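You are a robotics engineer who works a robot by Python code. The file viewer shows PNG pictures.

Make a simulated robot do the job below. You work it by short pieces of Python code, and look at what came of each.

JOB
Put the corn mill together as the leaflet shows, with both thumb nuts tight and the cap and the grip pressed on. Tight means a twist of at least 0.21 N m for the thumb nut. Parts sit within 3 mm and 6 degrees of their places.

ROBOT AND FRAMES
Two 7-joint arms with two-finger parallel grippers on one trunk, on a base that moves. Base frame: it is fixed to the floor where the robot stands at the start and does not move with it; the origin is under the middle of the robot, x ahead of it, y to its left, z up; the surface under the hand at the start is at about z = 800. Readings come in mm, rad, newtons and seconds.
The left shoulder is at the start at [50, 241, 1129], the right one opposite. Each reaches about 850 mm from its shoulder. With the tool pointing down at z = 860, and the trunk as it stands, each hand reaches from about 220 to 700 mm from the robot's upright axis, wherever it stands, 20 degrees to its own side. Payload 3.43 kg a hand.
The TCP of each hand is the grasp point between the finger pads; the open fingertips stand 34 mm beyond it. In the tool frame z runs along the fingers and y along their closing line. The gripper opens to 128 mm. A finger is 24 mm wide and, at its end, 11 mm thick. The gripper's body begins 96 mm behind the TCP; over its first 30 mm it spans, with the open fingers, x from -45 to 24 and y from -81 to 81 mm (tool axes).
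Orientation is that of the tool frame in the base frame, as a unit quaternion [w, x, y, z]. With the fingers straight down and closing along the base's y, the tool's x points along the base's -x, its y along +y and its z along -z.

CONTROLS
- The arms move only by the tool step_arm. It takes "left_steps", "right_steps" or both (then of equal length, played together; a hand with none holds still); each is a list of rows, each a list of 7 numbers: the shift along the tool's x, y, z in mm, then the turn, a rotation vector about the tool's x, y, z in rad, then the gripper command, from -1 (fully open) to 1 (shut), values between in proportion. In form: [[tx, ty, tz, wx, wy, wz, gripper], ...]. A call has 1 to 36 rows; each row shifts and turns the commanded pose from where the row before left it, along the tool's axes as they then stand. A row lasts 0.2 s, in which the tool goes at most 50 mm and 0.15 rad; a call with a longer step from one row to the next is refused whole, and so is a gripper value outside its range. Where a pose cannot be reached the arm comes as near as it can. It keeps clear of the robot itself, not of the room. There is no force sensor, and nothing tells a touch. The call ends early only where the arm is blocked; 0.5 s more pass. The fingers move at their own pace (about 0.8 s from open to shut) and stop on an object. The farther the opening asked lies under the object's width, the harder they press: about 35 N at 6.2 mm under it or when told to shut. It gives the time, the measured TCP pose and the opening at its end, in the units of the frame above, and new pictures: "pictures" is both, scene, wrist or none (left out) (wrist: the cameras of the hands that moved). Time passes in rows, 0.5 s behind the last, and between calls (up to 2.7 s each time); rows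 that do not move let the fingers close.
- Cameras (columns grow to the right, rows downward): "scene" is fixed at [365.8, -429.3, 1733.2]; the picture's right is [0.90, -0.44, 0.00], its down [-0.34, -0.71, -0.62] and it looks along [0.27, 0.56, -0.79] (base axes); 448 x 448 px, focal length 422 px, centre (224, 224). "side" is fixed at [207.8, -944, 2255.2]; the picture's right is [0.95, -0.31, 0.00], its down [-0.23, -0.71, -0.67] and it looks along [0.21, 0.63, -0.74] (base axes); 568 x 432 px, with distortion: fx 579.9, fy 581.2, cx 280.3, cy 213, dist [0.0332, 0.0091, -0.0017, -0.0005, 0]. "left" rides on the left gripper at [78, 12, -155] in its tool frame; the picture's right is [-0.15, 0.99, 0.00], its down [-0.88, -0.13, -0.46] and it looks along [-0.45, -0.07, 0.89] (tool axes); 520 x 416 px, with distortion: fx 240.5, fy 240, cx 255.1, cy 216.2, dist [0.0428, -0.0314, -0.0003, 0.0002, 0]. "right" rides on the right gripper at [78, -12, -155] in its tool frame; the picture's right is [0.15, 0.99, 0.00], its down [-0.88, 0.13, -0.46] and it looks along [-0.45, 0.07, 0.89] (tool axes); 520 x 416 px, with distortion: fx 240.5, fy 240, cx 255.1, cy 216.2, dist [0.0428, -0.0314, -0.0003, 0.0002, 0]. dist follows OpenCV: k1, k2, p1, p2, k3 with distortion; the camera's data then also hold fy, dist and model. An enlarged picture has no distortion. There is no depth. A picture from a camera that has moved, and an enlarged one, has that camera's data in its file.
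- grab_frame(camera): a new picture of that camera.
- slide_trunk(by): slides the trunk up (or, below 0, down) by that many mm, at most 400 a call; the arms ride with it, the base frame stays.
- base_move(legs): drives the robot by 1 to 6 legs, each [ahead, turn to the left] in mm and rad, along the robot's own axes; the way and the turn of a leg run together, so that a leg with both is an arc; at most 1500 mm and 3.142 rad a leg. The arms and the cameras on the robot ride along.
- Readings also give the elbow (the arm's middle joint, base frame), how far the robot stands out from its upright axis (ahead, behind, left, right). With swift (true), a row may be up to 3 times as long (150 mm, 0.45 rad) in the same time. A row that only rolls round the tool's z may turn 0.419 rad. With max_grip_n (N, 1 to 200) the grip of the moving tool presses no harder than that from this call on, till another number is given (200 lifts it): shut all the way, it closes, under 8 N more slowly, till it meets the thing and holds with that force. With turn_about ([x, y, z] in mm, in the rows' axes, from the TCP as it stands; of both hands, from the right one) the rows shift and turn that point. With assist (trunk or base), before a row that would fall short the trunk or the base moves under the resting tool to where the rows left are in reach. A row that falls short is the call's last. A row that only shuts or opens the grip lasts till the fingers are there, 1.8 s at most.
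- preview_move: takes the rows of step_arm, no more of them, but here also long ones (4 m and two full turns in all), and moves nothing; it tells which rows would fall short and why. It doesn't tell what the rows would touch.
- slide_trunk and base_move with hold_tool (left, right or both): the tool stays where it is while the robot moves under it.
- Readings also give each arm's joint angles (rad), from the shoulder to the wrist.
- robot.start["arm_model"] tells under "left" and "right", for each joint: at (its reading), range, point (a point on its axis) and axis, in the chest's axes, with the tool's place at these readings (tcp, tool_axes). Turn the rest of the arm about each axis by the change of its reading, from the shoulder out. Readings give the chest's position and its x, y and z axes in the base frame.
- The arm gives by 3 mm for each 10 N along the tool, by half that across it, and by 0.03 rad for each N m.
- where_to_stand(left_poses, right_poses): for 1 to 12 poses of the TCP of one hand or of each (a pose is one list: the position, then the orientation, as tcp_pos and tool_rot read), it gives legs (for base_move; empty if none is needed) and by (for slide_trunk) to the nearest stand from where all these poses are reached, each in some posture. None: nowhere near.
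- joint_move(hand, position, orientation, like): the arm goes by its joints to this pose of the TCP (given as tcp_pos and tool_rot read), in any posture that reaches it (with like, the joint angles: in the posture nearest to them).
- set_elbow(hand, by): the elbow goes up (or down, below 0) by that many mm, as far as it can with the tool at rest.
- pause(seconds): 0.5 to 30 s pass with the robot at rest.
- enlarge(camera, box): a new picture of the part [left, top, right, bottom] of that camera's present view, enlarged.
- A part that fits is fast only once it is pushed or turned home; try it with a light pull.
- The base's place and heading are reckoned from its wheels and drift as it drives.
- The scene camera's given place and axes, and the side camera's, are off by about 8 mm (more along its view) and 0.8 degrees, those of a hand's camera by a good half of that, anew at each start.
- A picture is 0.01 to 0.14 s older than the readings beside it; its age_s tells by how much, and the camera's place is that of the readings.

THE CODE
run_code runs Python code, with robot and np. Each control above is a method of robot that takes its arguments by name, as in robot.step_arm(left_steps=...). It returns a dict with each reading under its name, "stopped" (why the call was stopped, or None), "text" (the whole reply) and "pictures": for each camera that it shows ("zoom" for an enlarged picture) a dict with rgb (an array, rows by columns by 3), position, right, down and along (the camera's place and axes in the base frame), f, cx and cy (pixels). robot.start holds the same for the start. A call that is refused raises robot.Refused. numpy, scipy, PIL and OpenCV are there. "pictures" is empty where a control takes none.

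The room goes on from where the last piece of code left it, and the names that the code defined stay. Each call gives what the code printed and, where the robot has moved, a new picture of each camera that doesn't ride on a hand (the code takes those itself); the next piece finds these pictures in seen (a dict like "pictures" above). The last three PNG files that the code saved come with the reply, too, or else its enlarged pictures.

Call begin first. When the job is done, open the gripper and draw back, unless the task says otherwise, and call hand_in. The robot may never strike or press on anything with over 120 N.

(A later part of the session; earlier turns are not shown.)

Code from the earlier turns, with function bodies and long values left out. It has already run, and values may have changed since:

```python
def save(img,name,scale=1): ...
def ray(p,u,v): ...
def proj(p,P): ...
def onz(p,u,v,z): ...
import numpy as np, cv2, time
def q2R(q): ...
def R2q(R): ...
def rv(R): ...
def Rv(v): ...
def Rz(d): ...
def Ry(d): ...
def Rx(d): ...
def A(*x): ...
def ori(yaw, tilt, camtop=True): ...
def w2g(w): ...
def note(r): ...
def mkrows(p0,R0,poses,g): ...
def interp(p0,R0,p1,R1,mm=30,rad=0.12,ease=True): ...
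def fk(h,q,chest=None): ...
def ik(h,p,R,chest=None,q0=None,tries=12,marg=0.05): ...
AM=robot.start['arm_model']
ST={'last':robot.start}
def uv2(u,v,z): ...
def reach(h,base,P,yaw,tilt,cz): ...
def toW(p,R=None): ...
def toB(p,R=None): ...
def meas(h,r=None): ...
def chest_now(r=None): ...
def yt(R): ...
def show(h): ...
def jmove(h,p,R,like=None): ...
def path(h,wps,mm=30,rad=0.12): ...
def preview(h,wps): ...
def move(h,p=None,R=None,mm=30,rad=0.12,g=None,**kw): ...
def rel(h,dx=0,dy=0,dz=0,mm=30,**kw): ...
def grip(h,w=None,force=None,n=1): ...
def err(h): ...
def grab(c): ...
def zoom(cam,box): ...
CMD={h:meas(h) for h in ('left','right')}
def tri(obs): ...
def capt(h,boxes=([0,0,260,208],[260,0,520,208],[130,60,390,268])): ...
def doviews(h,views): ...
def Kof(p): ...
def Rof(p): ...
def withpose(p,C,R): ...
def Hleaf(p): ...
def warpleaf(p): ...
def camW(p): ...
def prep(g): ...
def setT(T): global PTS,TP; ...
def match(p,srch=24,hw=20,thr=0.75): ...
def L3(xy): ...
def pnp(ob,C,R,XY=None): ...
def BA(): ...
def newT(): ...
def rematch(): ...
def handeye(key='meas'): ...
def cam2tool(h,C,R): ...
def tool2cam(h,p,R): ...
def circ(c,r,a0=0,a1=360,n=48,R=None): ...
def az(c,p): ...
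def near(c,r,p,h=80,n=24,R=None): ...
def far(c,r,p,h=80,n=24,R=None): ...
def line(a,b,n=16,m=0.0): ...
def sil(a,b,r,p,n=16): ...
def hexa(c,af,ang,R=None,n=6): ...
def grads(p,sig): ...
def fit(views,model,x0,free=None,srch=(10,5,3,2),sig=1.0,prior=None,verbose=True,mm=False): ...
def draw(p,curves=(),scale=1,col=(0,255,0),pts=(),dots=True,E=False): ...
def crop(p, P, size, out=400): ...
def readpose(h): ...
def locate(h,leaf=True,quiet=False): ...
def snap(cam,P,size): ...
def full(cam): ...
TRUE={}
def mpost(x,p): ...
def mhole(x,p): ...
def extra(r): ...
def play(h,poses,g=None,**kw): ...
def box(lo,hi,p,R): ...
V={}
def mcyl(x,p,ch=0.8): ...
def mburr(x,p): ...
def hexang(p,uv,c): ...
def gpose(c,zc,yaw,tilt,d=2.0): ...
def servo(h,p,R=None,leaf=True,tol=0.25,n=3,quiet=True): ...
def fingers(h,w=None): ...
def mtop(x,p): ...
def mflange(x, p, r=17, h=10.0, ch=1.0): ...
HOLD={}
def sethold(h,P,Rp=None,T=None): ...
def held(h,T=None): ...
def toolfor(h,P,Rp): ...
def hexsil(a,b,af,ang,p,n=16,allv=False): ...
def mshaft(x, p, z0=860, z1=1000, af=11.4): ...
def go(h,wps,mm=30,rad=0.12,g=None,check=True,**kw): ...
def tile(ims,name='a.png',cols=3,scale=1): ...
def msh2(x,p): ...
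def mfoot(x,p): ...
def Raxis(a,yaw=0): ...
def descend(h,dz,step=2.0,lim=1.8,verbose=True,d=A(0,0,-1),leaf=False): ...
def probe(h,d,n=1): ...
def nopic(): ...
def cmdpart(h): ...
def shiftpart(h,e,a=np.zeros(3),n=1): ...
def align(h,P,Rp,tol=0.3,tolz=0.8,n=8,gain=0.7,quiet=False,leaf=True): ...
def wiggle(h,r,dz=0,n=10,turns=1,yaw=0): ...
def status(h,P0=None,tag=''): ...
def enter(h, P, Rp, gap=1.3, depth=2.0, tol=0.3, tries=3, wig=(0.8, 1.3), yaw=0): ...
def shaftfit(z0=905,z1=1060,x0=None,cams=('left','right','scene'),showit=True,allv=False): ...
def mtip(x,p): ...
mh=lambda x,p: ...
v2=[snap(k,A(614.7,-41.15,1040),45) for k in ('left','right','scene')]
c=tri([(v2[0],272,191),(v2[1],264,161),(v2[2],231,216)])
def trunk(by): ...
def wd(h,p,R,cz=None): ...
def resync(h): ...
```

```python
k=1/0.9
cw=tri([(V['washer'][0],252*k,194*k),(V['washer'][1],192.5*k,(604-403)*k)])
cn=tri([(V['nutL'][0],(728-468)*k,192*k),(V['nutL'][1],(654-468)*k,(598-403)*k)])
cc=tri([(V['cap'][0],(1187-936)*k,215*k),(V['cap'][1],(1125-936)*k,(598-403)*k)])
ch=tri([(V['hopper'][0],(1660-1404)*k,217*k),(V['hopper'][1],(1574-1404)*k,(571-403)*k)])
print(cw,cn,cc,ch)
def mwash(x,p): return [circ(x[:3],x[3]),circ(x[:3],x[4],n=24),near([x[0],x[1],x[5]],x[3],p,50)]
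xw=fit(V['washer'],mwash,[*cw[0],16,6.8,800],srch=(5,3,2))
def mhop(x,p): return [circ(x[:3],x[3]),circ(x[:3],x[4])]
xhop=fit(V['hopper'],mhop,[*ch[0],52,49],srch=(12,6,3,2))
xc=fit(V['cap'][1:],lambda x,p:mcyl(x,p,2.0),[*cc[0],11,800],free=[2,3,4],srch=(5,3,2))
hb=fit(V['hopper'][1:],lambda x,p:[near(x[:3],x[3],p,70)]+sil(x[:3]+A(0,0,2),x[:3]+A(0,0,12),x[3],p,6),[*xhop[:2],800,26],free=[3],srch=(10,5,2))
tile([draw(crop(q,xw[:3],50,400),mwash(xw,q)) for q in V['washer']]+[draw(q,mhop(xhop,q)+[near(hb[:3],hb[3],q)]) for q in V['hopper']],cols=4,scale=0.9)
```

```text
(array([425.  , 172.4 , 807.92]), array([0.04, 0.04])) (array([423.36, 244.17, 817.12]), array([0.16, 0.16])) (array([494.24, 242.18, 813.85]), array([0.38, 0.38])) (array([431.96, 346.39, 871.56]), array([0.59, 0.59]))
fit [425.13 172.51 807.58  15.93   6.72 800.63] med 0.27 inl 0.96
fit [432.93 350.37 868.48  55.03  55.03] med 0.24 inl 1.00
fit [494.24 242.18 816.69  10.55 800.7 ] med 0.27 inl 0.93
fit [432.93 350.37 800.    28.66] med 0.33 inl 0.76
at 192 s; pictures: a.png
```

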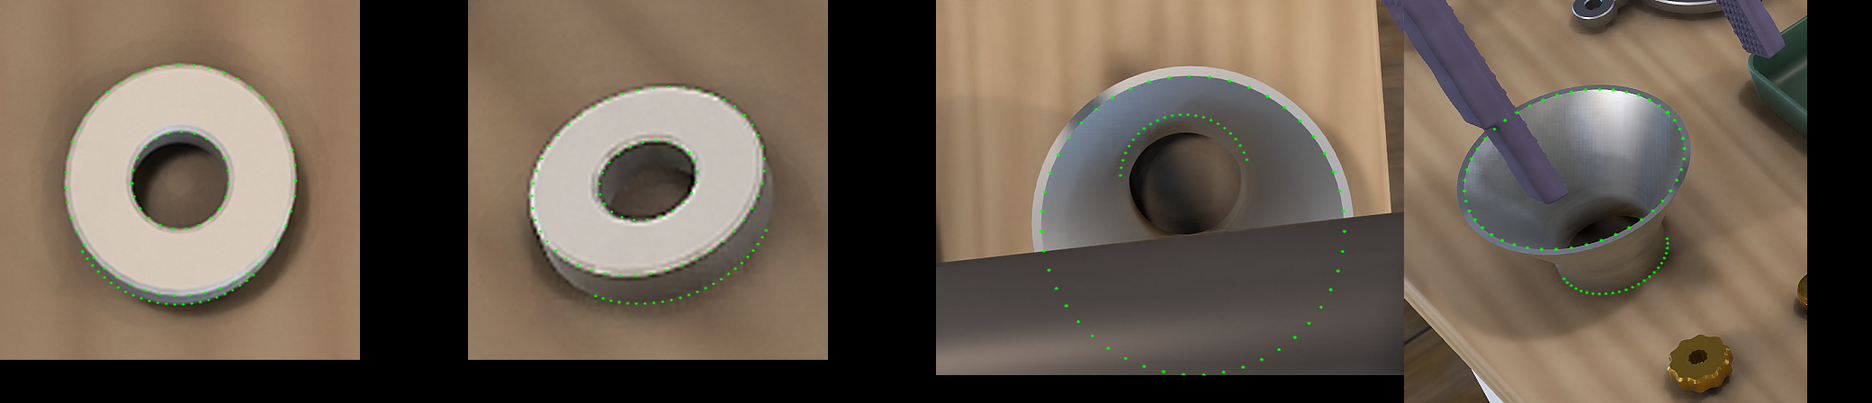

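```python
p,R=gpose(xw,801.3,-78,42,0.5)
go('left',[(p+A(0,0,70),R)],g=w2g(54)); 
go('left',[(p+A(0,0,10),R)],mm=15); locate('left',leaf=False); show('left'); print(TRUE['left'][0]-CMD['left'][0])
v=[snap('left',xw[:3],55),snap('scene',xw[:3]+A(0,60,30),200)]
x0=fit(v[:1],mwash,xw,free=[0,1],srch=(10,5,2))
tile([draw(v[0],mwash(x0,v[0])+[line(*l) for l in fingers('left')]),v[1]['rgb'],snap('side',xw[:3]+A(0,80,50),300)['rgb']])
```

```text
left p [421.8 187.4 845. ] yaw/tilt/roll [-78.5  41.7   0.1] w 53.9 q [ 0.81  1.22 -1.52  2.18 -1.81  0.52 -0.55] elb [ 251.  577. 1143.] chestz 1227.1 stop None
[-0.06  0.58  1.13]
fit [425.22 171.39 807.58  15.93   6.72 800.63] med 0.20 inl 0.99
at 195 s; pictures: scene, side, a.png
```

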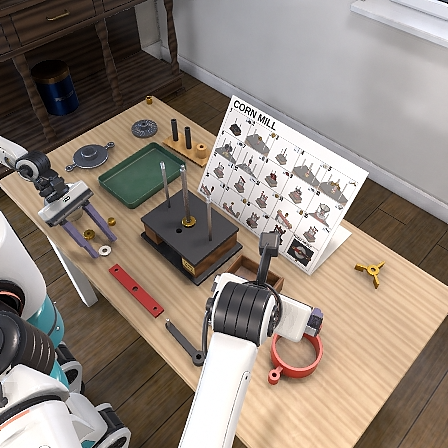

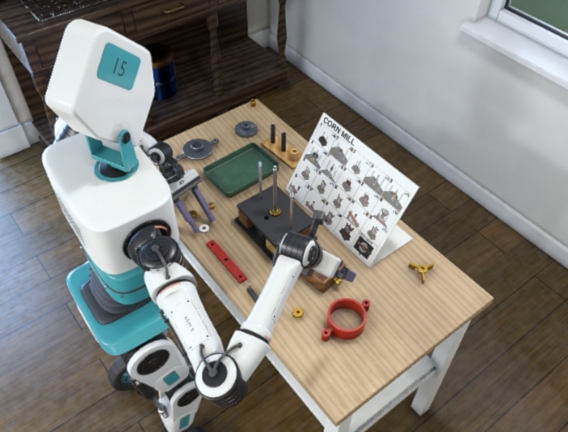

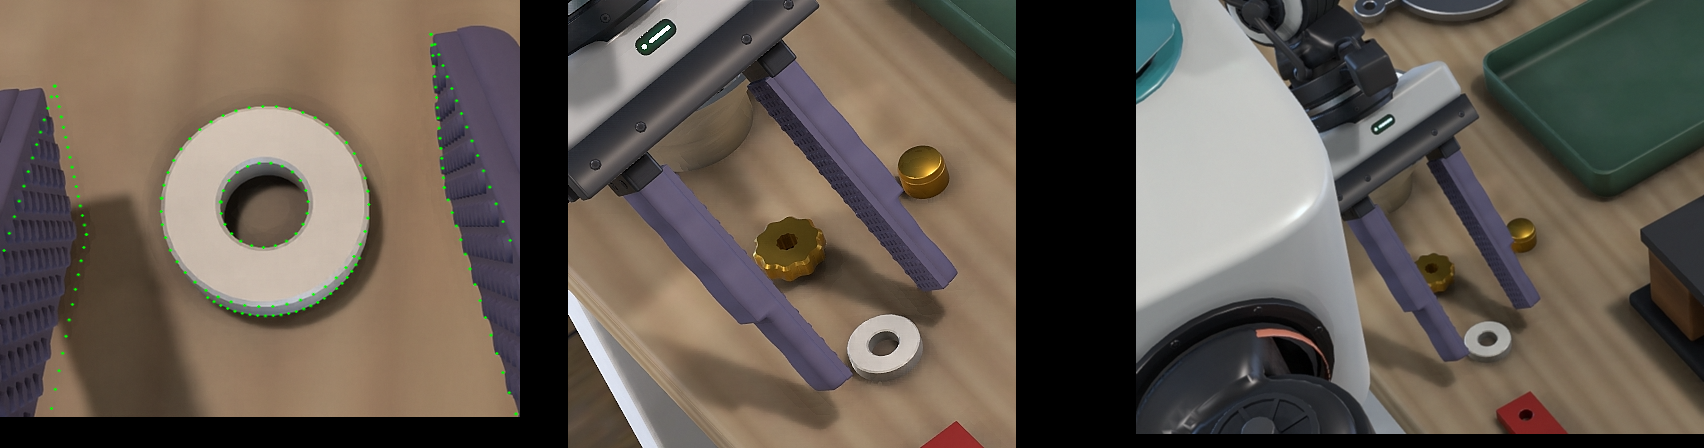

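```python
lib=r'''
YOFF={'left':-0.75,'right':0.0}
def totrue(h,p,R=None,mm=6):
    pt,Rt=TRUE[h]; R=Rt if R is None else R
    return move(h,CMD[h][0]+p-pt,R@Rt.T@CMD[h][1],mm=mm)
def gp(h,c,zc,yaw,tilt,d=0.5):
    p,R=gpose(c,zc,yaw,tilt,d); return p-R[:,1]*YOFF[h],R
def release(h,w,w0=None,steps=(1.5,4,10)):
    w0=ST['last'][h+'_width']+2.5 if w0 is None else w0
    ws=[w0+s for s in steps if w0+s<w]+[w,w]
    play(h,[CMD[h]]*len(ws),[w2g(x) for x in ws])
'''
open('lib10.py','w').write(lib); exec(lib)
p,R=gp('left',x0,801.2,-78,42,0.5); totrue('left',p,R); locate('left',leaf=False); print(TRUE['left'][0]-p)
a0=snap('left',xw[:3],55); x1=fit([a0],mwash,x0,free=[0,1],srch=(10,5,2)); assert np.linalg.norm(x1[:2]-x0[:2])<2.5
grip('left',None,force=25); locate('left',leaf=False); show('left'); Tg=TRUE['left']
a1=snap('left',xw[:3],55); x1=fit([a1],mwash,x1,free=[0,1],srch=(10,5,2)); sethold('left',x1[:3]); print(HOLD['left'][0])
assert ST['last']['left_width']>26
rel('left',dz=40,mm=10); locate('left',leaf=False); P=held('left')[0]
a2=snap('left',P,55); x2=fit([a2],mwash,[*P,*x1[3:5],P[2]-7],free=[0,1],srch=(10,5,2)); print(P)
tile([draw(a0,mwash(x0,a0)),draw(a1,mwash(x1,a1)),draw(a2,mwash(x2,a2))])
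```

```text
[-1.42 -0.78  0.76]
fit [424.78 171.06 807.58  15.93   6.72 800.63] med 0.28 inl 0.98
left p [419.4 184.8 835.1] yaw/tilt/roll [-77.6  42.1  -0.1] w 28.8 q [ 0.78  1.21 -1.53  2.17 -1.87  0.49 -0.52] elb [ 248.  576. 1137.] chestz 1227.1 stop None
fit [423.86 170.74 807.58  15.93   6.72 800.63] med 0.33 inl 0.94
[-7.93 -0.73 30.15]
fit [424.95 172.22 847.6   15.93   6.72 840.6 ] med 0.32 inl 0.97
[424.88 172.18 847.6 ]
at 200 s; pictures: scene, side, a.png
```

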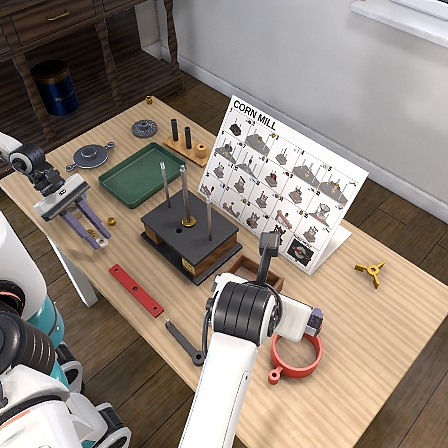

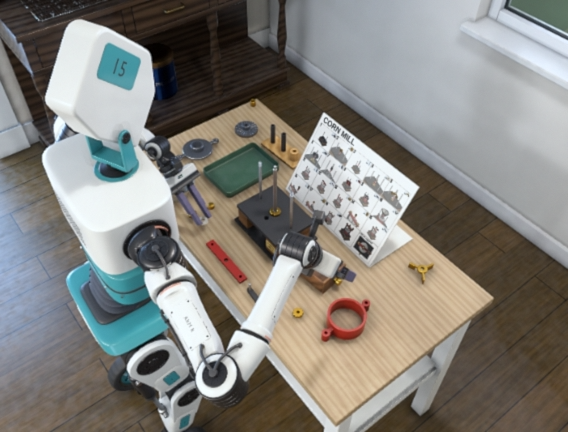

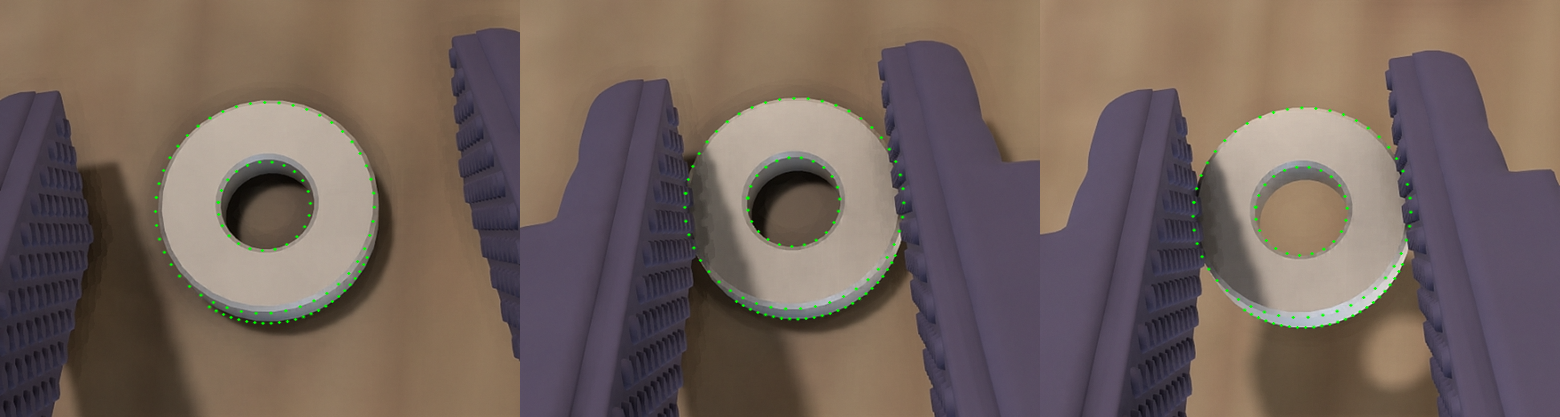

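```python
SH=A(611.75,37.4); ZT=1087.7
Rw=Rz(68)
p,R=toolfor('left',A(*SH,ZT+8+12),Rw)
go('left',[(A(450,220,1000),None),(A(540,200,1160),ori(-50,42)),(p+A(0,0,15),R)]); go('left',[(p,R)],mm=10)
locate('left'); show('left'); P=held('left')[0]; print(P)
go('right',[(A(560,-190,1090),ori(60,60))]); locate('right'); locate('left'); P=held('left')[0]
v=[snap('left',P,60),snap('right',P,60),snap('scene',P,60)]
mw2=lambda x,p:mwash([*x[:3],15.93,6.72,x[2]-7],p)
x2=fit(v[:1],mw2,P,free=[0,1],srch=(5,3,2)); print(P)
tile([draw(q,mw2(x2,q)+mtip([*SH,ZT,2.8],q)) for q in v])
```

```text
left leaf n 157 med 0.05 true-read [ 0.69 -1.09  0.58] [-0.03  0.02 -0.04]
left p [ 595.7   38.8 1135.9] yaw/tilt/roll [-9.9 42.2 -0.1] w 28.9 q [ 1.69  0.3  -1.41  1.95 -2.12  1.63  1.44] elb [ 456.  362. 1270.] chestz 1227.4 stop None
[ 610.25   36.04 1109.08]
right leaf n 193 med 0.06 true-read [-0.06 -1.19 -0.51] [ 0.05 -0.08  0.06]
left leaf n 158 med 0.05 true-read [ 0.66 -0.94  0.34] [-0.01  0.03  0.08]
fit [ 610.     36.22 1108.97] med 0.26 inl 0.93
[ 610.1    36.08 1108.97]
at 208 s; pictures: scene, side, a.png
```

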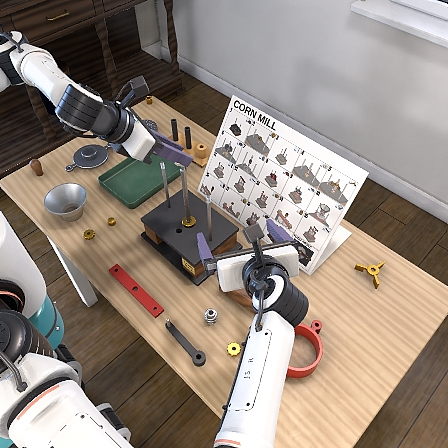

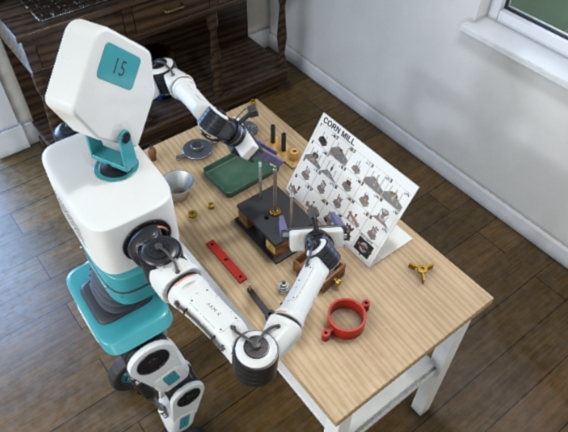

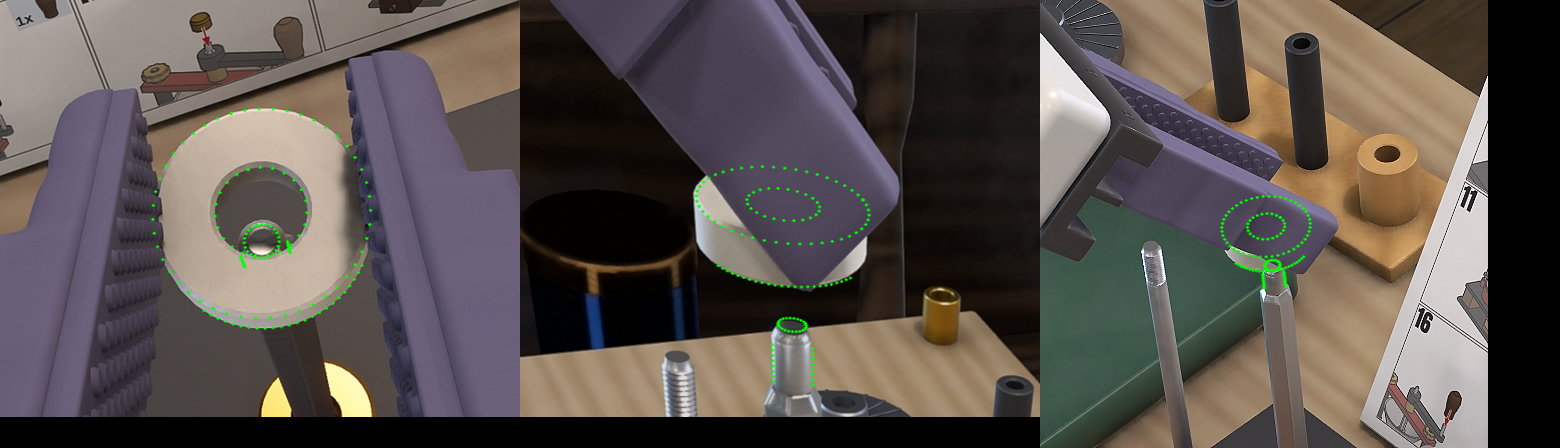

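```python
lib=r'''
def slide(h,c,zend,step=12,lim=2.2,Rp=None,gain=0.6,mm=6):
    # c(z) or xy: the line to follow; stops when the part lags
    log=[]; locate(h,True,quiet=True); Pn,Rn=held(h); off=Pn[2]-cmdpart(h)[0][2]; ok=True
    while Pn[2]>zend+0.7:
        s=min(step,Pn[2]-zend); z=Pn[2]-s; cc=c(Pn[2]) if callable(c) else np.array(c)[:2]; cn=c(z) if callable(c) else cc
        a=np.zeros(3) if Rp is None else 0.4*rv(Rp@Rn.T)
        shiftpart(h,np.r_[gain*(cc-Pn[:2])+cn-cc,-s],a,n=max(1,int(np.ceil(s/mm))))
        locate(h,True,quiet=True); Pn,Rn=held(h); lag=Pn[2]-cmdpart(h)[0][2]-off
        log.append([round(float(x),1) for x in (*(Pn[:2]-cn),Pn[2],lag)])
        if lag>lim: ok=False; break
    print('slide',ok,log); return ok
'''
open('lib11.py','w').write(lib); exec(lib)
sethold('left',x2[:3],held('left')[1])
align('left',A(*SH,ZT+8+3),Rw,tol=0.6)
ok=slide('left',SH,1085,step=8,Rp=Rw)
ok=ok and slide('left',SH,1066,step=3,Rp=Rw,lim=1.8)
P=held('left')[0]; locate('right',quiet=True)
v=[snap('left',P,60),snap('right',P,60)]
tile([draw(q,mw2(P,q)+mtip([*SH,ZT,2.8],q)) for q in v])
```

```text
align [[1.8, 1.2, -10.3], [0.3, -0.5, -0.8], [0.5, -0.1, 0.1]] [ 0.05  0.02 -0.25]
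slide True [[0.3, -0.6, 1090.5, -0.1], [0.3, -1.0, 1085.5, 0.4]]
slide True [[0.3, 0.3, 1082.2, -0.2], [0.3, 0.2, 1079.1, -0.4], [0.3, 0.5, 1075.8, -0.7], [-0.7, -0.6, 1073.4, -0.1], [-0.3, -0.1, 1069.9, -0.6], [-0.1, -0.1, 1066.9, -0.6], [0.2, 0.4, 1065.9, -0.7]]
at 214 s; pictures: scene, side, a.png
```

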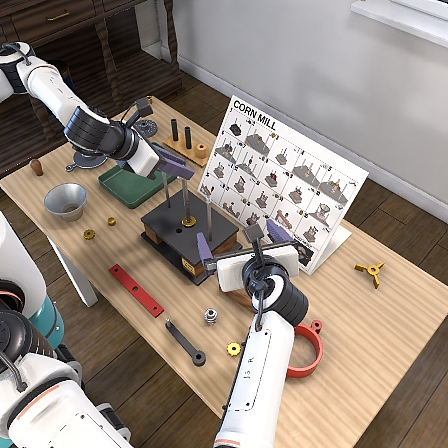

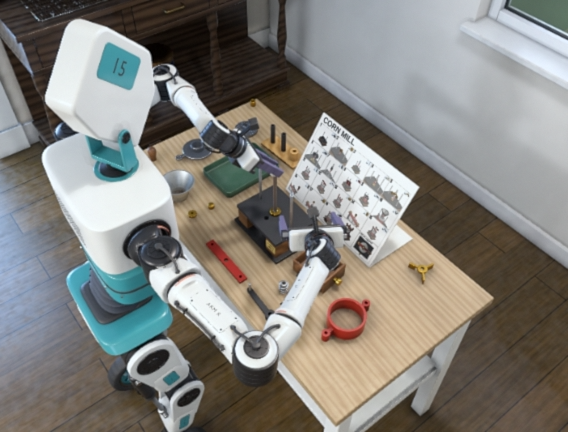

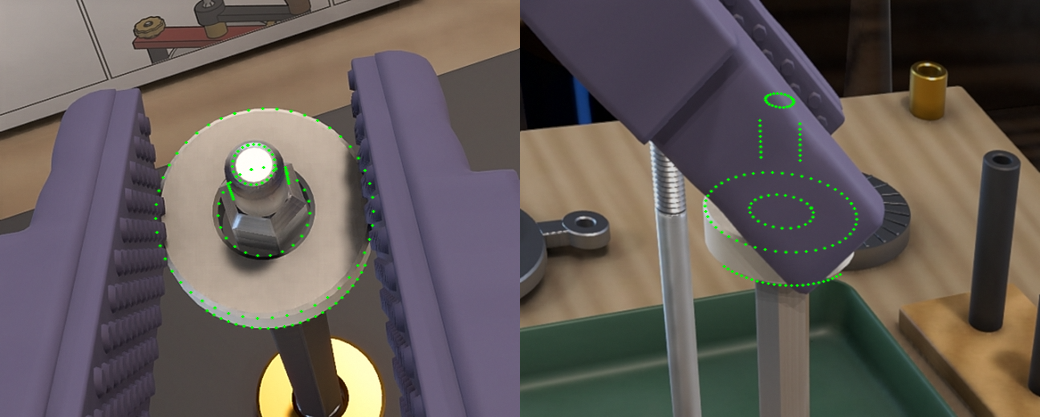

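```python
p,R=toolfor('left',A(*SH,902),Rw); print(preview('left',[(p,R)])['text'])
cl=lambda z: SH+(A(611.9,37.5)-SH)*(1087-z)/200
ok=slide('left',cl,906,step=20,Rp=Rw,mm=8)
ok=ok and slide('left',cl,900,step=1.5,Rp=Rw,lim=1.3)
P=held('left')[0]; locate('right',quiet=True); show('left')
v=[snap('left',P,70),snap('right',P,60)]
tile([draw(q,mw2(P,q)) for q in v])
```

```text
every row is in reach
slide True [[-0.1, 0.4, 1045.3, -0.6], [-0.0, -0.8, 1026.6, 0.7], [0.3, 1.2, 1006.1, 0.2], [-1.1, -0.3, 985.5, -0.4], [0.3, -0.1, 965.9, -0.1], [0.4, -0.2, 945.2, -0.7], [-0.4, 0.3, 925.7, -0.3], [-0.0, 0.4, 907.1, 0.8], [-0.2, 0.4, 906.2, 1.0]]
slide False [[0.4, -0.3, 904.1, -0.6], [0.7, -0.3, 901.5, -1.7], [0.3, -0.1, 901.4, -0.3], [0.1, -0.2, 901.3, 1.0], [0.1, -0.2, 901.3, 2.3]]
left p [598.5  39.7 928.4] yaw/tilt/roll [-9.8 42.4 -0.1] w 28.9 q [ 1.35  0.29 -1.76  1.9  -2.6   1.4   1.62] elb [ 449.  361. 1156.] chestz 1227.6 stop None
at 225 s; pictures: scene, side, a.png
```

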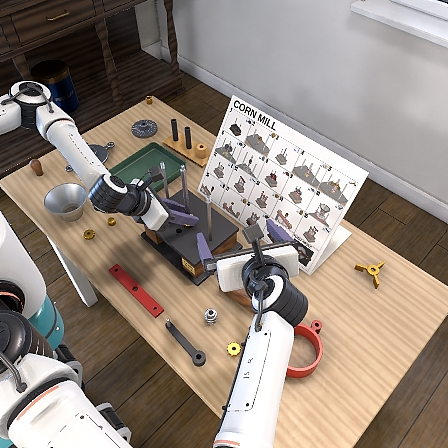

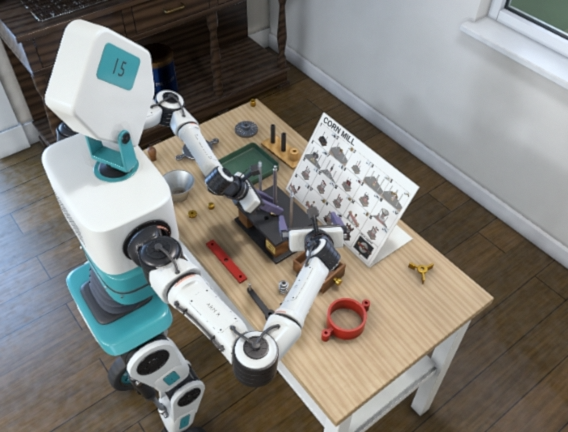

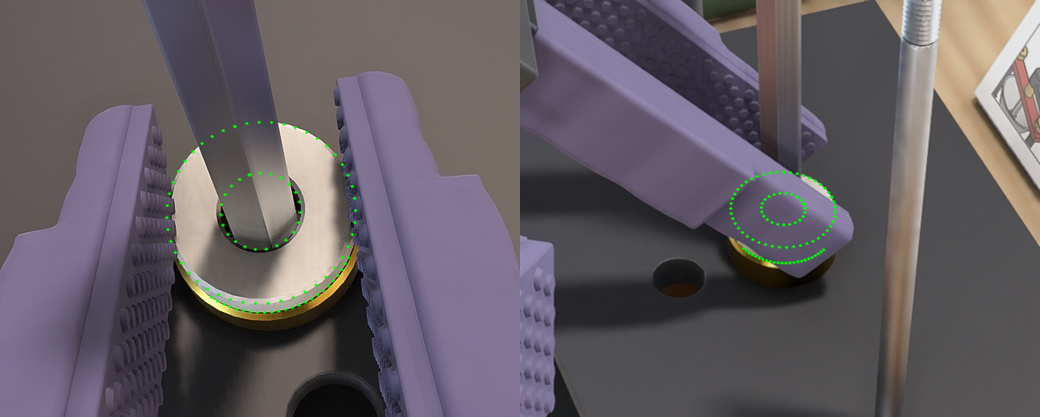

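```python
shiftpart('left',A(0,0,1.8)); release('left',52)
p,R=CMD['left']; go('left',[(p+A(-45,8,45),None)],mm=12)
go('left',[(A(520,120,1130),ori(-15,42)),(A(560,330,1180),ori(-30,35))])
go('right',[(A(560,-300,1150),ori(10,40))])
trunk(-110); resync('left'); resync('right')
go('right',[(A(780,-360,930),ori(-8,45))],g=w2g(70)); locate('right'); show('right')
V['sw']=[snap('right',A(888,-365,815),110),snap('scene',A(888,-365,815),110)]
tile([q['rgb'] for q in V['sw']]+[snap('scene',A(*SH,900),70)['rgb']],scale=1.25)
```

```text
[] [-288.0, 113.0] [81.6, 81.5, 1117.7] [502.0, 280.0, 603.0, 612.0]
left [-0.29 -1.48  2.3 ] [-0.06  0.01 -0.42]
right [-2.52 -1.63  0.9 ] [0.12 0.09 0.12]
right leaf n 20 med 0.11 true-read [ 0.06 -0.56 -0.  ] [0.   0.07 0.07]
right p [ 781.4 -359.3  929.7] yaw/tilt/roll [-8.2 45.   0.1] w 70.5 q [ 1.54  0.99 -1.6   1.42 -2.09  0.87  0.76] elb [ 335. -438. 1114.] chestz 1121.9 stop None
at 241 s; pictures: scene, side, a.png
```

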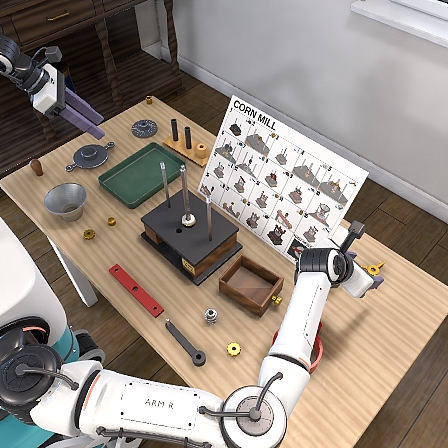

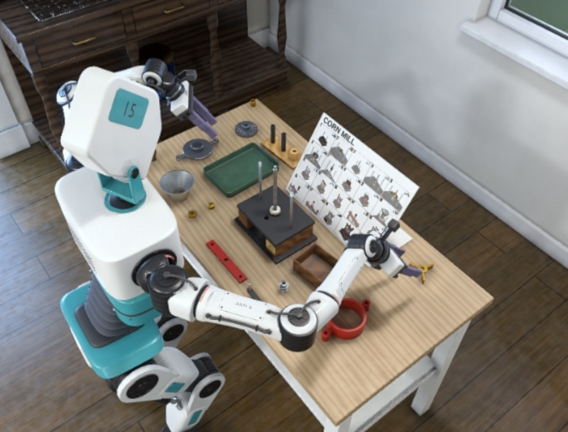

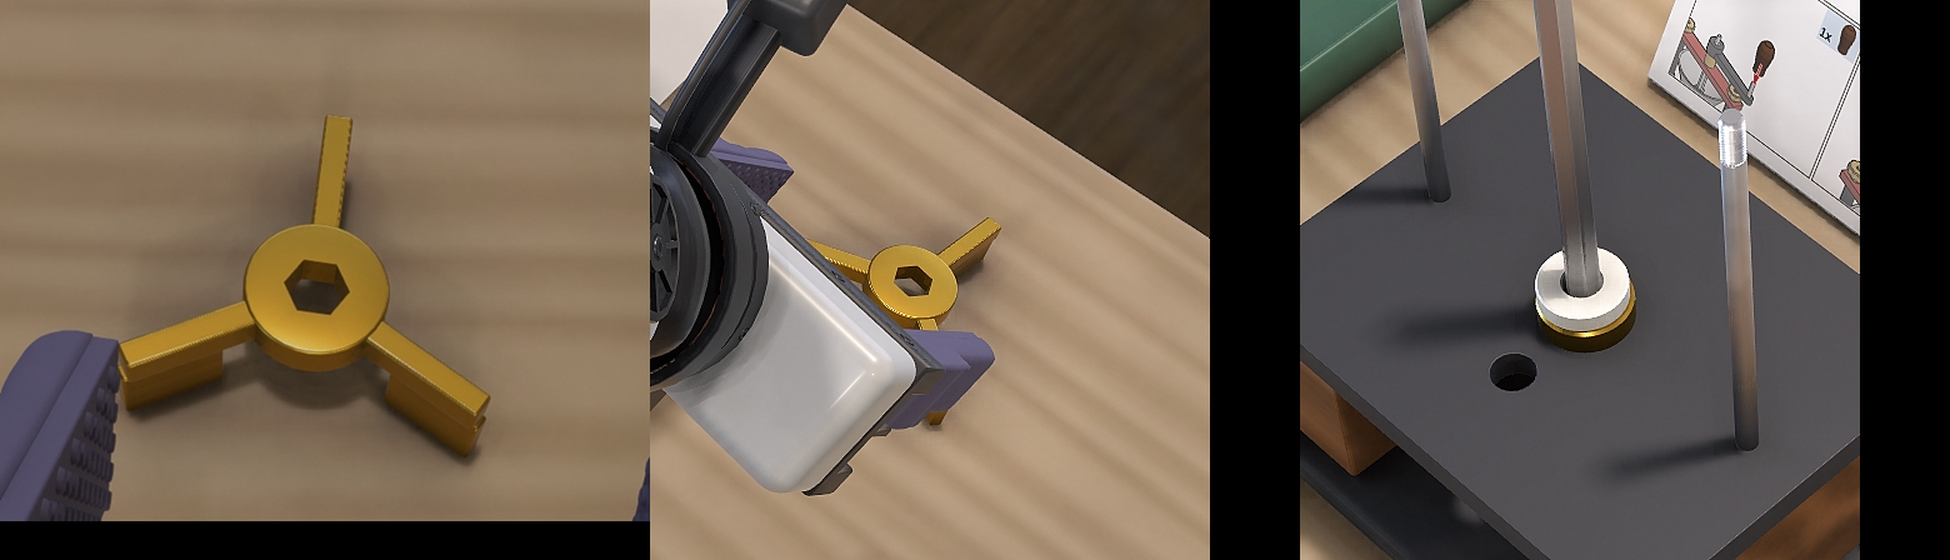

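```python
k=0.8
c=tri([(V['sw'][0],317*k,288*k),(V['sw'][1],(912-650)*k,280*k)]); print(c)
tp=tri([(V['sw'][0],339*k,117*k),(V['sw'][1],(994-650)*k,222*k)]); print(tp, tp[0]-c[0])
a=np.degrees(np.arctan2(*(tp[0]-c[0])[1::-1]))
def msw(x,p,arms=True):
    # x,y,ztop,r,af,ang,arm dz,arm halfw
    c=x[:3]; o=[circ(c,x[3])]+hexa(c,x[4],x[5]+30)
    if arms:
        for a in (0,120,240):
            Rr=Rz(x[5]+a); o+=[line(c+Rr@A(19,s*x[7],-x[6]),c+Rr@A(42,s*x[7],-x[6]),10) for s in(1,-1)]
    return o
xsw=fit(V['sw'],msw,[*c[0],15,12,a,c[0][2]-tp[0][2],2.5],srch=(5,3,2))
tile([draw(q,msw(xsw,q)) for q in V['sw']],scale=1.25)
```

```text
(array([ 875.75, -361.74,  825.4 ]), array([0.04, 0.04]))
(array([ 917.46, -367.63,  823.36]), array([0.03, 0.03])) [41.7  -5.9  -2.03]
fit [ 876.48 -361.82  824.4    14.6    11.68   -8.3     0.62    2.6 ] med 0.34 inl 0.91
at 241 s; pictures: a.png
```

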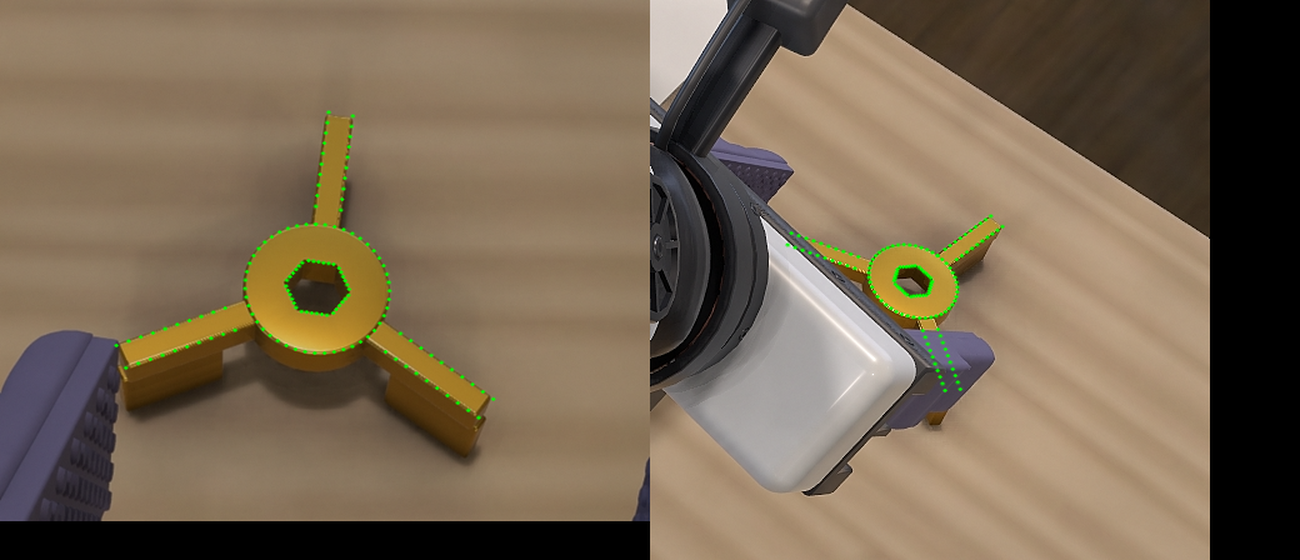

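```python
p,R=gp('right',xsw,818.4,-8.3,42,-0.5)
go('right',[(p+A(0,0,40),R)],g=w2g(50)); go('right',[(p+A(0,0,10),R)],mm=10); locate('right'); show('right')
a0=snap('right',xsw[:3],80); x0=fit([a0],msw,xsw,free=[0,1,5],srch=(10,5,2)); assert np.linalg.norm(x0[:2]-xsw[:2])<3
p,R=gp('right',x0,818.4,x0[5],42,-0.5); totrue('right',p,R); locate('right'); print(TRUE['right'][0]-p)
a1=snap('right',xsw[:3],80); x1=fit([a1],msw,x0,free=[0,1,5],srch=(10,5,2))
tile([draw(a1,msw(x1,a1)+[line(*l) for l in fingers('right')]),snap('side',xsw[:3],80)['rgb']],scale=1.25)
```

```text
right no leaflet fix 0
right p [ 864.7 -358.7  861.5] yaw/tilt/roll [-8.3 42.2 -0.1] w 50.4 q [ 1.41  0.61 -1.56  0.74 -1.88  0.73  0.41] elb [ 410. -354. 1080.] chestz 1121.9 stop None
fit [ 877.48 -361.19  824.4    14.6    11.68   -8.35    0.62    2.6 ] med 0.49 inl 0.74
right no leaflet fix 0
[ 0.19 -1.6  -0.38]
fit [ 877.5  -361.49  824.4    14.6    11.68   -8.53    0.62    2.6 ] med 0.50 inl 0.71
at 245 s; pictures: scene, side, a.png
```

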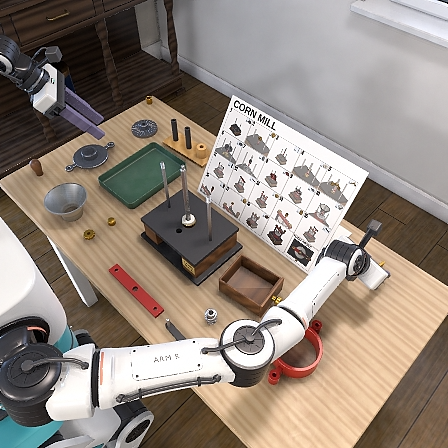

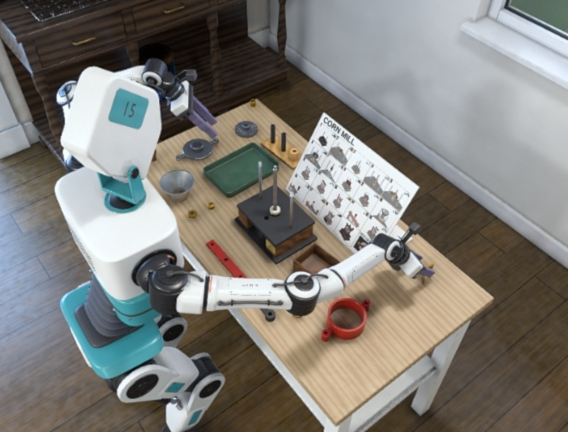

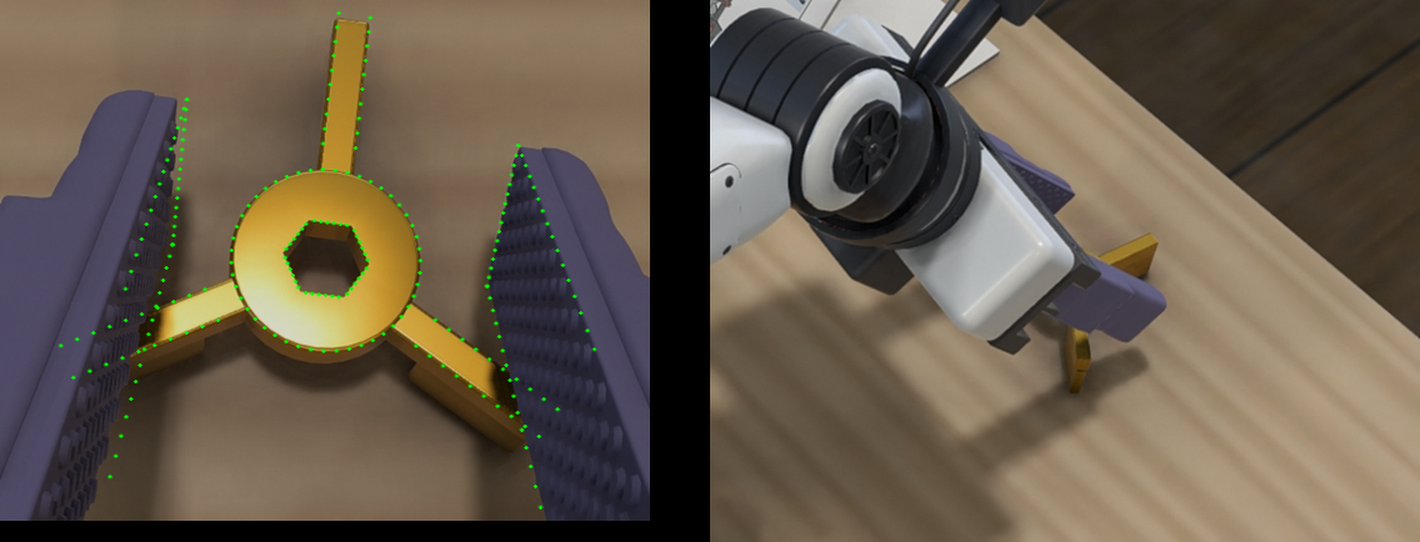

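```python
YOFF['right']=-0.7
grip('right',None,force=30); locate('right',leaf=False); show('right')
a1=snap('right',xsw[:3],80); x1=fit([a1],msw,x1,free=[0,1,5],srch=(10,5,2)); sethold('right',x1[:3],Rz(x1[5])); print(HOLD['right'][0])
assert ST['last']['right_width']>24
rel('right',dz=40,mm=10); locate('right',leaf=False); P,Rp=held('right')
a2=snap('right',P,80)
def partmodel(fn):
    # x = x,y,z, rx,ry (deg), yaw
    def m(x,p):
        R=Rv(np.radians([x[3],x[4],0]))@Rz(x[5]); return fn(x[:3],R,p)
    return m
def xof(P,R):
    a=R[:,2]; w=np.cross([0,0,1],a); Ry_=Raxis(a).T@R
    return np.r_[P,np.degrees(w[:2]),np.degrees(np.arctan2(Ry_[1,0],Ry_[0,0]))]
def Rofx(x): return Rv(np.radians([x[3],x[4],0]))@Rz(x[5])
def fsw(c,R,p):
    o=[circ(c,14.6,-55,55,16,R),circ(c,14.6,150,210,10,R)]+hexa(c,11.68,30,R)
    for a in (0,120,240):
        Rr=R@Rz(a); o+=[line(c+Rr@A(19 if a==0 else 34,s*2.6,-0.62),c+Rr@A(41,s*2.6,-0.62),10 if a==0 else 3) for s in(1,-1)]
    return o
MSW=partmodel(fsw)
x2=fit([a2],MSW,xof(P,Rp),free=[0,1,5],srch=(6,3,2)); print(xof(P,Rp))
tile([draw(a1,msw(x1,a1)),draw(a2,MSW(x2,a2)),snap('side',P,80)['rgb']])
```

```text
right p [ 865.8 -359.9  852.1] yaw/tilt/roll [-8.4 42.1  0.3] w 29.6 q [ 1.4   0.6  -1.56  0.72 -1.87  0.71  0.4 ] elb [ 415. -350. 1077.] chestz 1121.9 stop None
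fit [ 877.84 -361.49  824.4    14.6    11.68   -8.62    0.62    2.6 ] med 0.41 inl 0.73
[-8.91 -0.77 28.85]
fit [ 875.59 -360.22  864.57    0.02    0.09   -8.64] med 0.20 inl 0.93
[ 875.6  -360.27  864.57    0.02    0.09   -8.54]
at 248 s; pictures: scene, side, a.png
```

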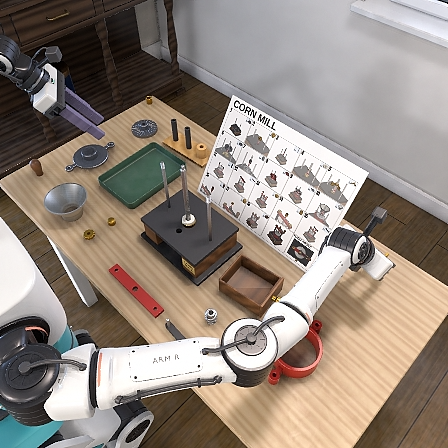

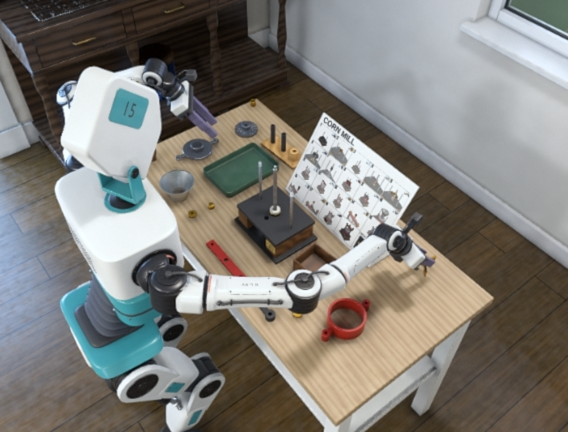

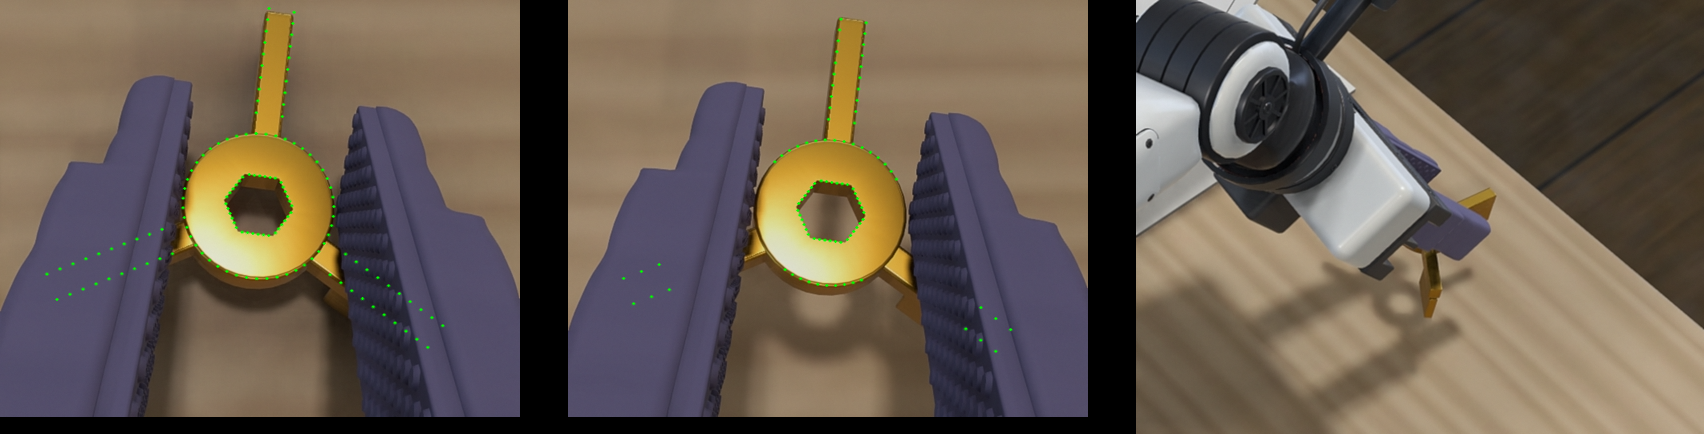

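```python
Rs=Rz(32.9)
p,R=toolfor('right',A(*SH,ZT+24),Rs)
go('right',[(A(800,-370,960),None),(A(660,-320,1080),ori(5,42)),(A(570,-120,1170),ori(25,42)),(p+A(0,0,25),R)])
go('left',[(A(590,240,1110),ori(-70,62))],g=-1)
go('right',[(p,R)],mm=10); show('right'); show('left')
locate('left'); locate('right'); P,Rp=held('right')
v=[snap('right',P,80),snap('left',P-A(0,0,20),90)]
x2=fit(v[:1],MSW,xof(P,Rp),free=[0,1,5],srch=(6,3,2)); print(xof(P,Rp))
vv=[snap('left',A(*SH,1060),50),snap('scene',A(*SH,1040),60)]
xh=fit(vv,mh,[*SH,2.9],srch=(8,4,2))
tile([draw(q,MSW(x2,q)+mtip([*xh[:2],ZT,2.8],q)) for q in v]+[draw(vv[0],mh(xh,vv[0]))])
```

```text
right p [ 603.2   31.1 1138.9] yaw/tilt/roll [33.2 42.1  0.4] w 29.6 q [ 1.96  0.55 -1.39  1.86 -1.66  1.31  0.82] elb [ 405. -337. 1232.] chestz 1122.1 stop None
left p [ 590.5  239.7 1108.7] yaw/tilt/roll [-69.6  62.   -0.2] w 128.0 q [ 1.39  1.23 -1.03  1.83 -0.91  1.04 -0.67] elb [ 277.  577. 1111.] chestz 1122.1 stop None
left leaf n 107 med 0.03 true-read [-0.64  0.6  -0.11] [-0.07  0.04 -0.06]
right leaf n 208 med 0.07 true-read [-0.08  0.21  0.8 ] [0.07 0.   0.02]
fit [ 613.17   38.81 1112.16    0.02   -0.16   32.66] med 0.31 inl 0.87
[ 613.26   38.76 1112.16    0.02   -0.16   32.98]
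fit [611.16  41.19   2.79] med 0.27 inl 0.89
at 259 s; pictures: scene, side, a.png
```

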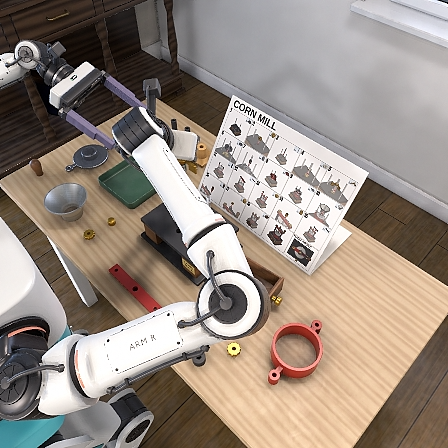

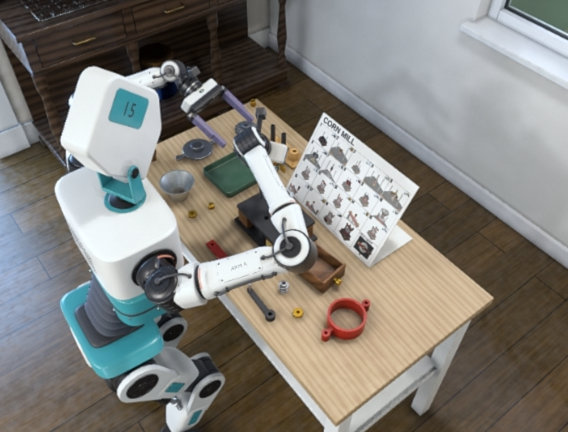

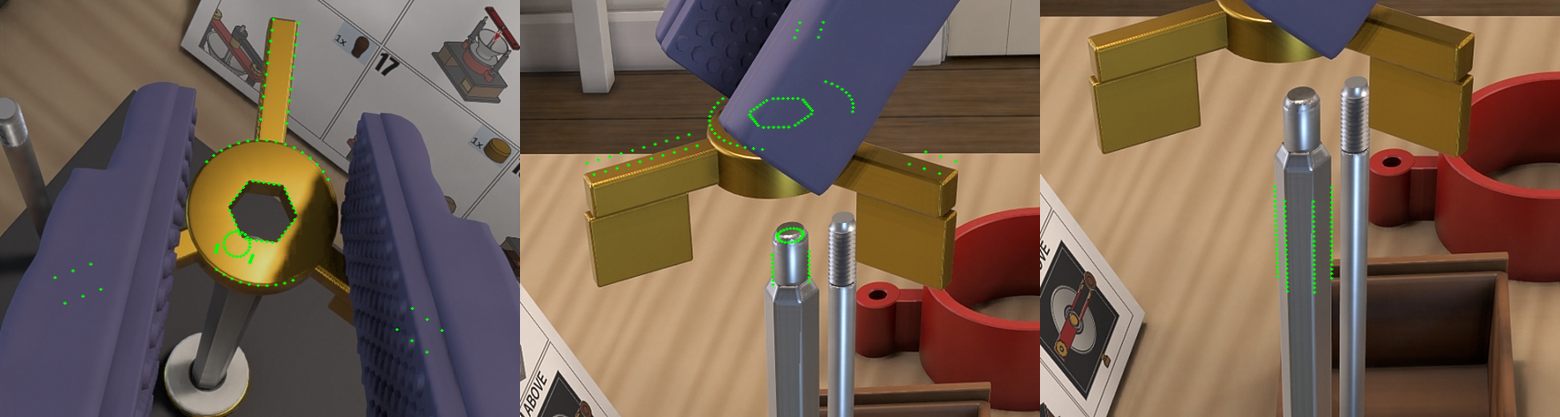

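```python
def fsw2(c,R,p):
    if p is v[0]: return fsw(c,R,p)
    return [line(c+R@A(19,2.6,-0.62),c+R@A(41,2.6,-0.62),12),line(c+R@A(19,-2.6,-0.62),c+R@A(41,-2.6,-0.62),12),line(c+R@Rz(120)@A(34,2.6,-0.62),c+R@Rz(120)@A(41,2.6,-0.62),5),circ(c,14.6,-10,40,12,R)]
M2=partmodel(fsw2)
x3=fit(v,M2,x2+A(0,0,-1.5,0,0,0),free=[0,1,2,5],srch=(6,3,2))
vs=[snap('left',A(*SH,1000),150),snap('right',A(*SH,960),110)]
def mS(x,p):
    z1=1068 if p is vs[0] else 1020; a=A(x[0],x[1],910); b=A(x[2],x[3],1068)
    return hexsil(a+(b-a)*(0.25 if p is vs[0] else 0),a+(b-a)*(z1-910)/158,11.0,x[4],p,30,allv=True)
xs=fit(vs,mS,[*SH,*SH,2.9],srch=(6,3,2))
tile([draw(v[1],M2(x3,v[1]))]+[draw(q,mS(xs,q)) for q in vs])
```

```text
fit [ 613.67   38.99 1110.64    0.02   -0.16   32.85] med 0.33 inl 0.75
fit [612.01  37.62 611.91  37.55   2.43] med 0.19 inl 0.93
at 259 s; pictures: a.png
```

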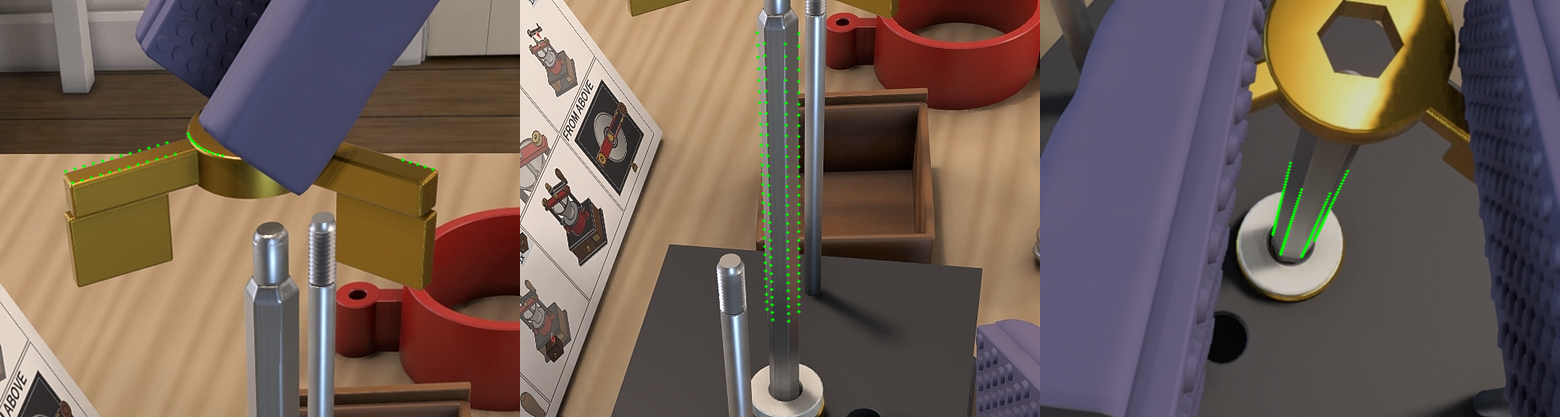

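```python
sethold('right',x3[:3],Rofx(x3)); SH=A(611.9,37.55); Rs=Rz(32.6)
align('right',A(*SH,ZT+8+3),Rs,tol=0.6)
ok=slide('right',SH,1086,step=7,Rp=Rs)
align('right',A(*SH,1085.5),Rs,tol=0.4,n=5)
ok=ok and slide('right',SH,1070,step=2.5,Rp=Rs,lim=1.8)
P,Rp=held('right'); locate('left',quiet=True)
v=[snap('right',P,80),snap('left',P,70)]
tile([draw(q,M2(xof(P,Rp),q)) for q in v])
```

```text
align [[-1.8, -1.4, -11.9], [-1.3, 1.0, -0.2], [-0.3, 0.1, 0.9], [0.8, 0.3, 0.3], [-0.1, -0.6, -0.3], [0.1, -0.2, 0.2]] [0.04 0.1  0.24]
slide True [[-0.9, -0.8, 1092.8, 1.3], [0.4, -0.2, 1084.6, -0.1]]
align [[-0.4, 0.2, 0.9], [0.4, -0.0, -0.2], [0.3, -0.3, -0.2], [0.1, -0.3, 0.0]] [ 0.09  0.03 -0.26]
slide True [[0.1, 0.3, 1082.4, -0.6], [0.8, -0.4, 1080.1, -0.4], [-0.7, -0.4, 1077.3, -0.6], [0.4, -0.4, 1075.6, 0.1], [0.9, -0.7, 1073.3, 0.4], [0.3, -0.0, 1071.1, 0.6], [-1.1, 0.0, 1069.0, -0.4]]
at 269 s; pictures: scene, side, a.png
```

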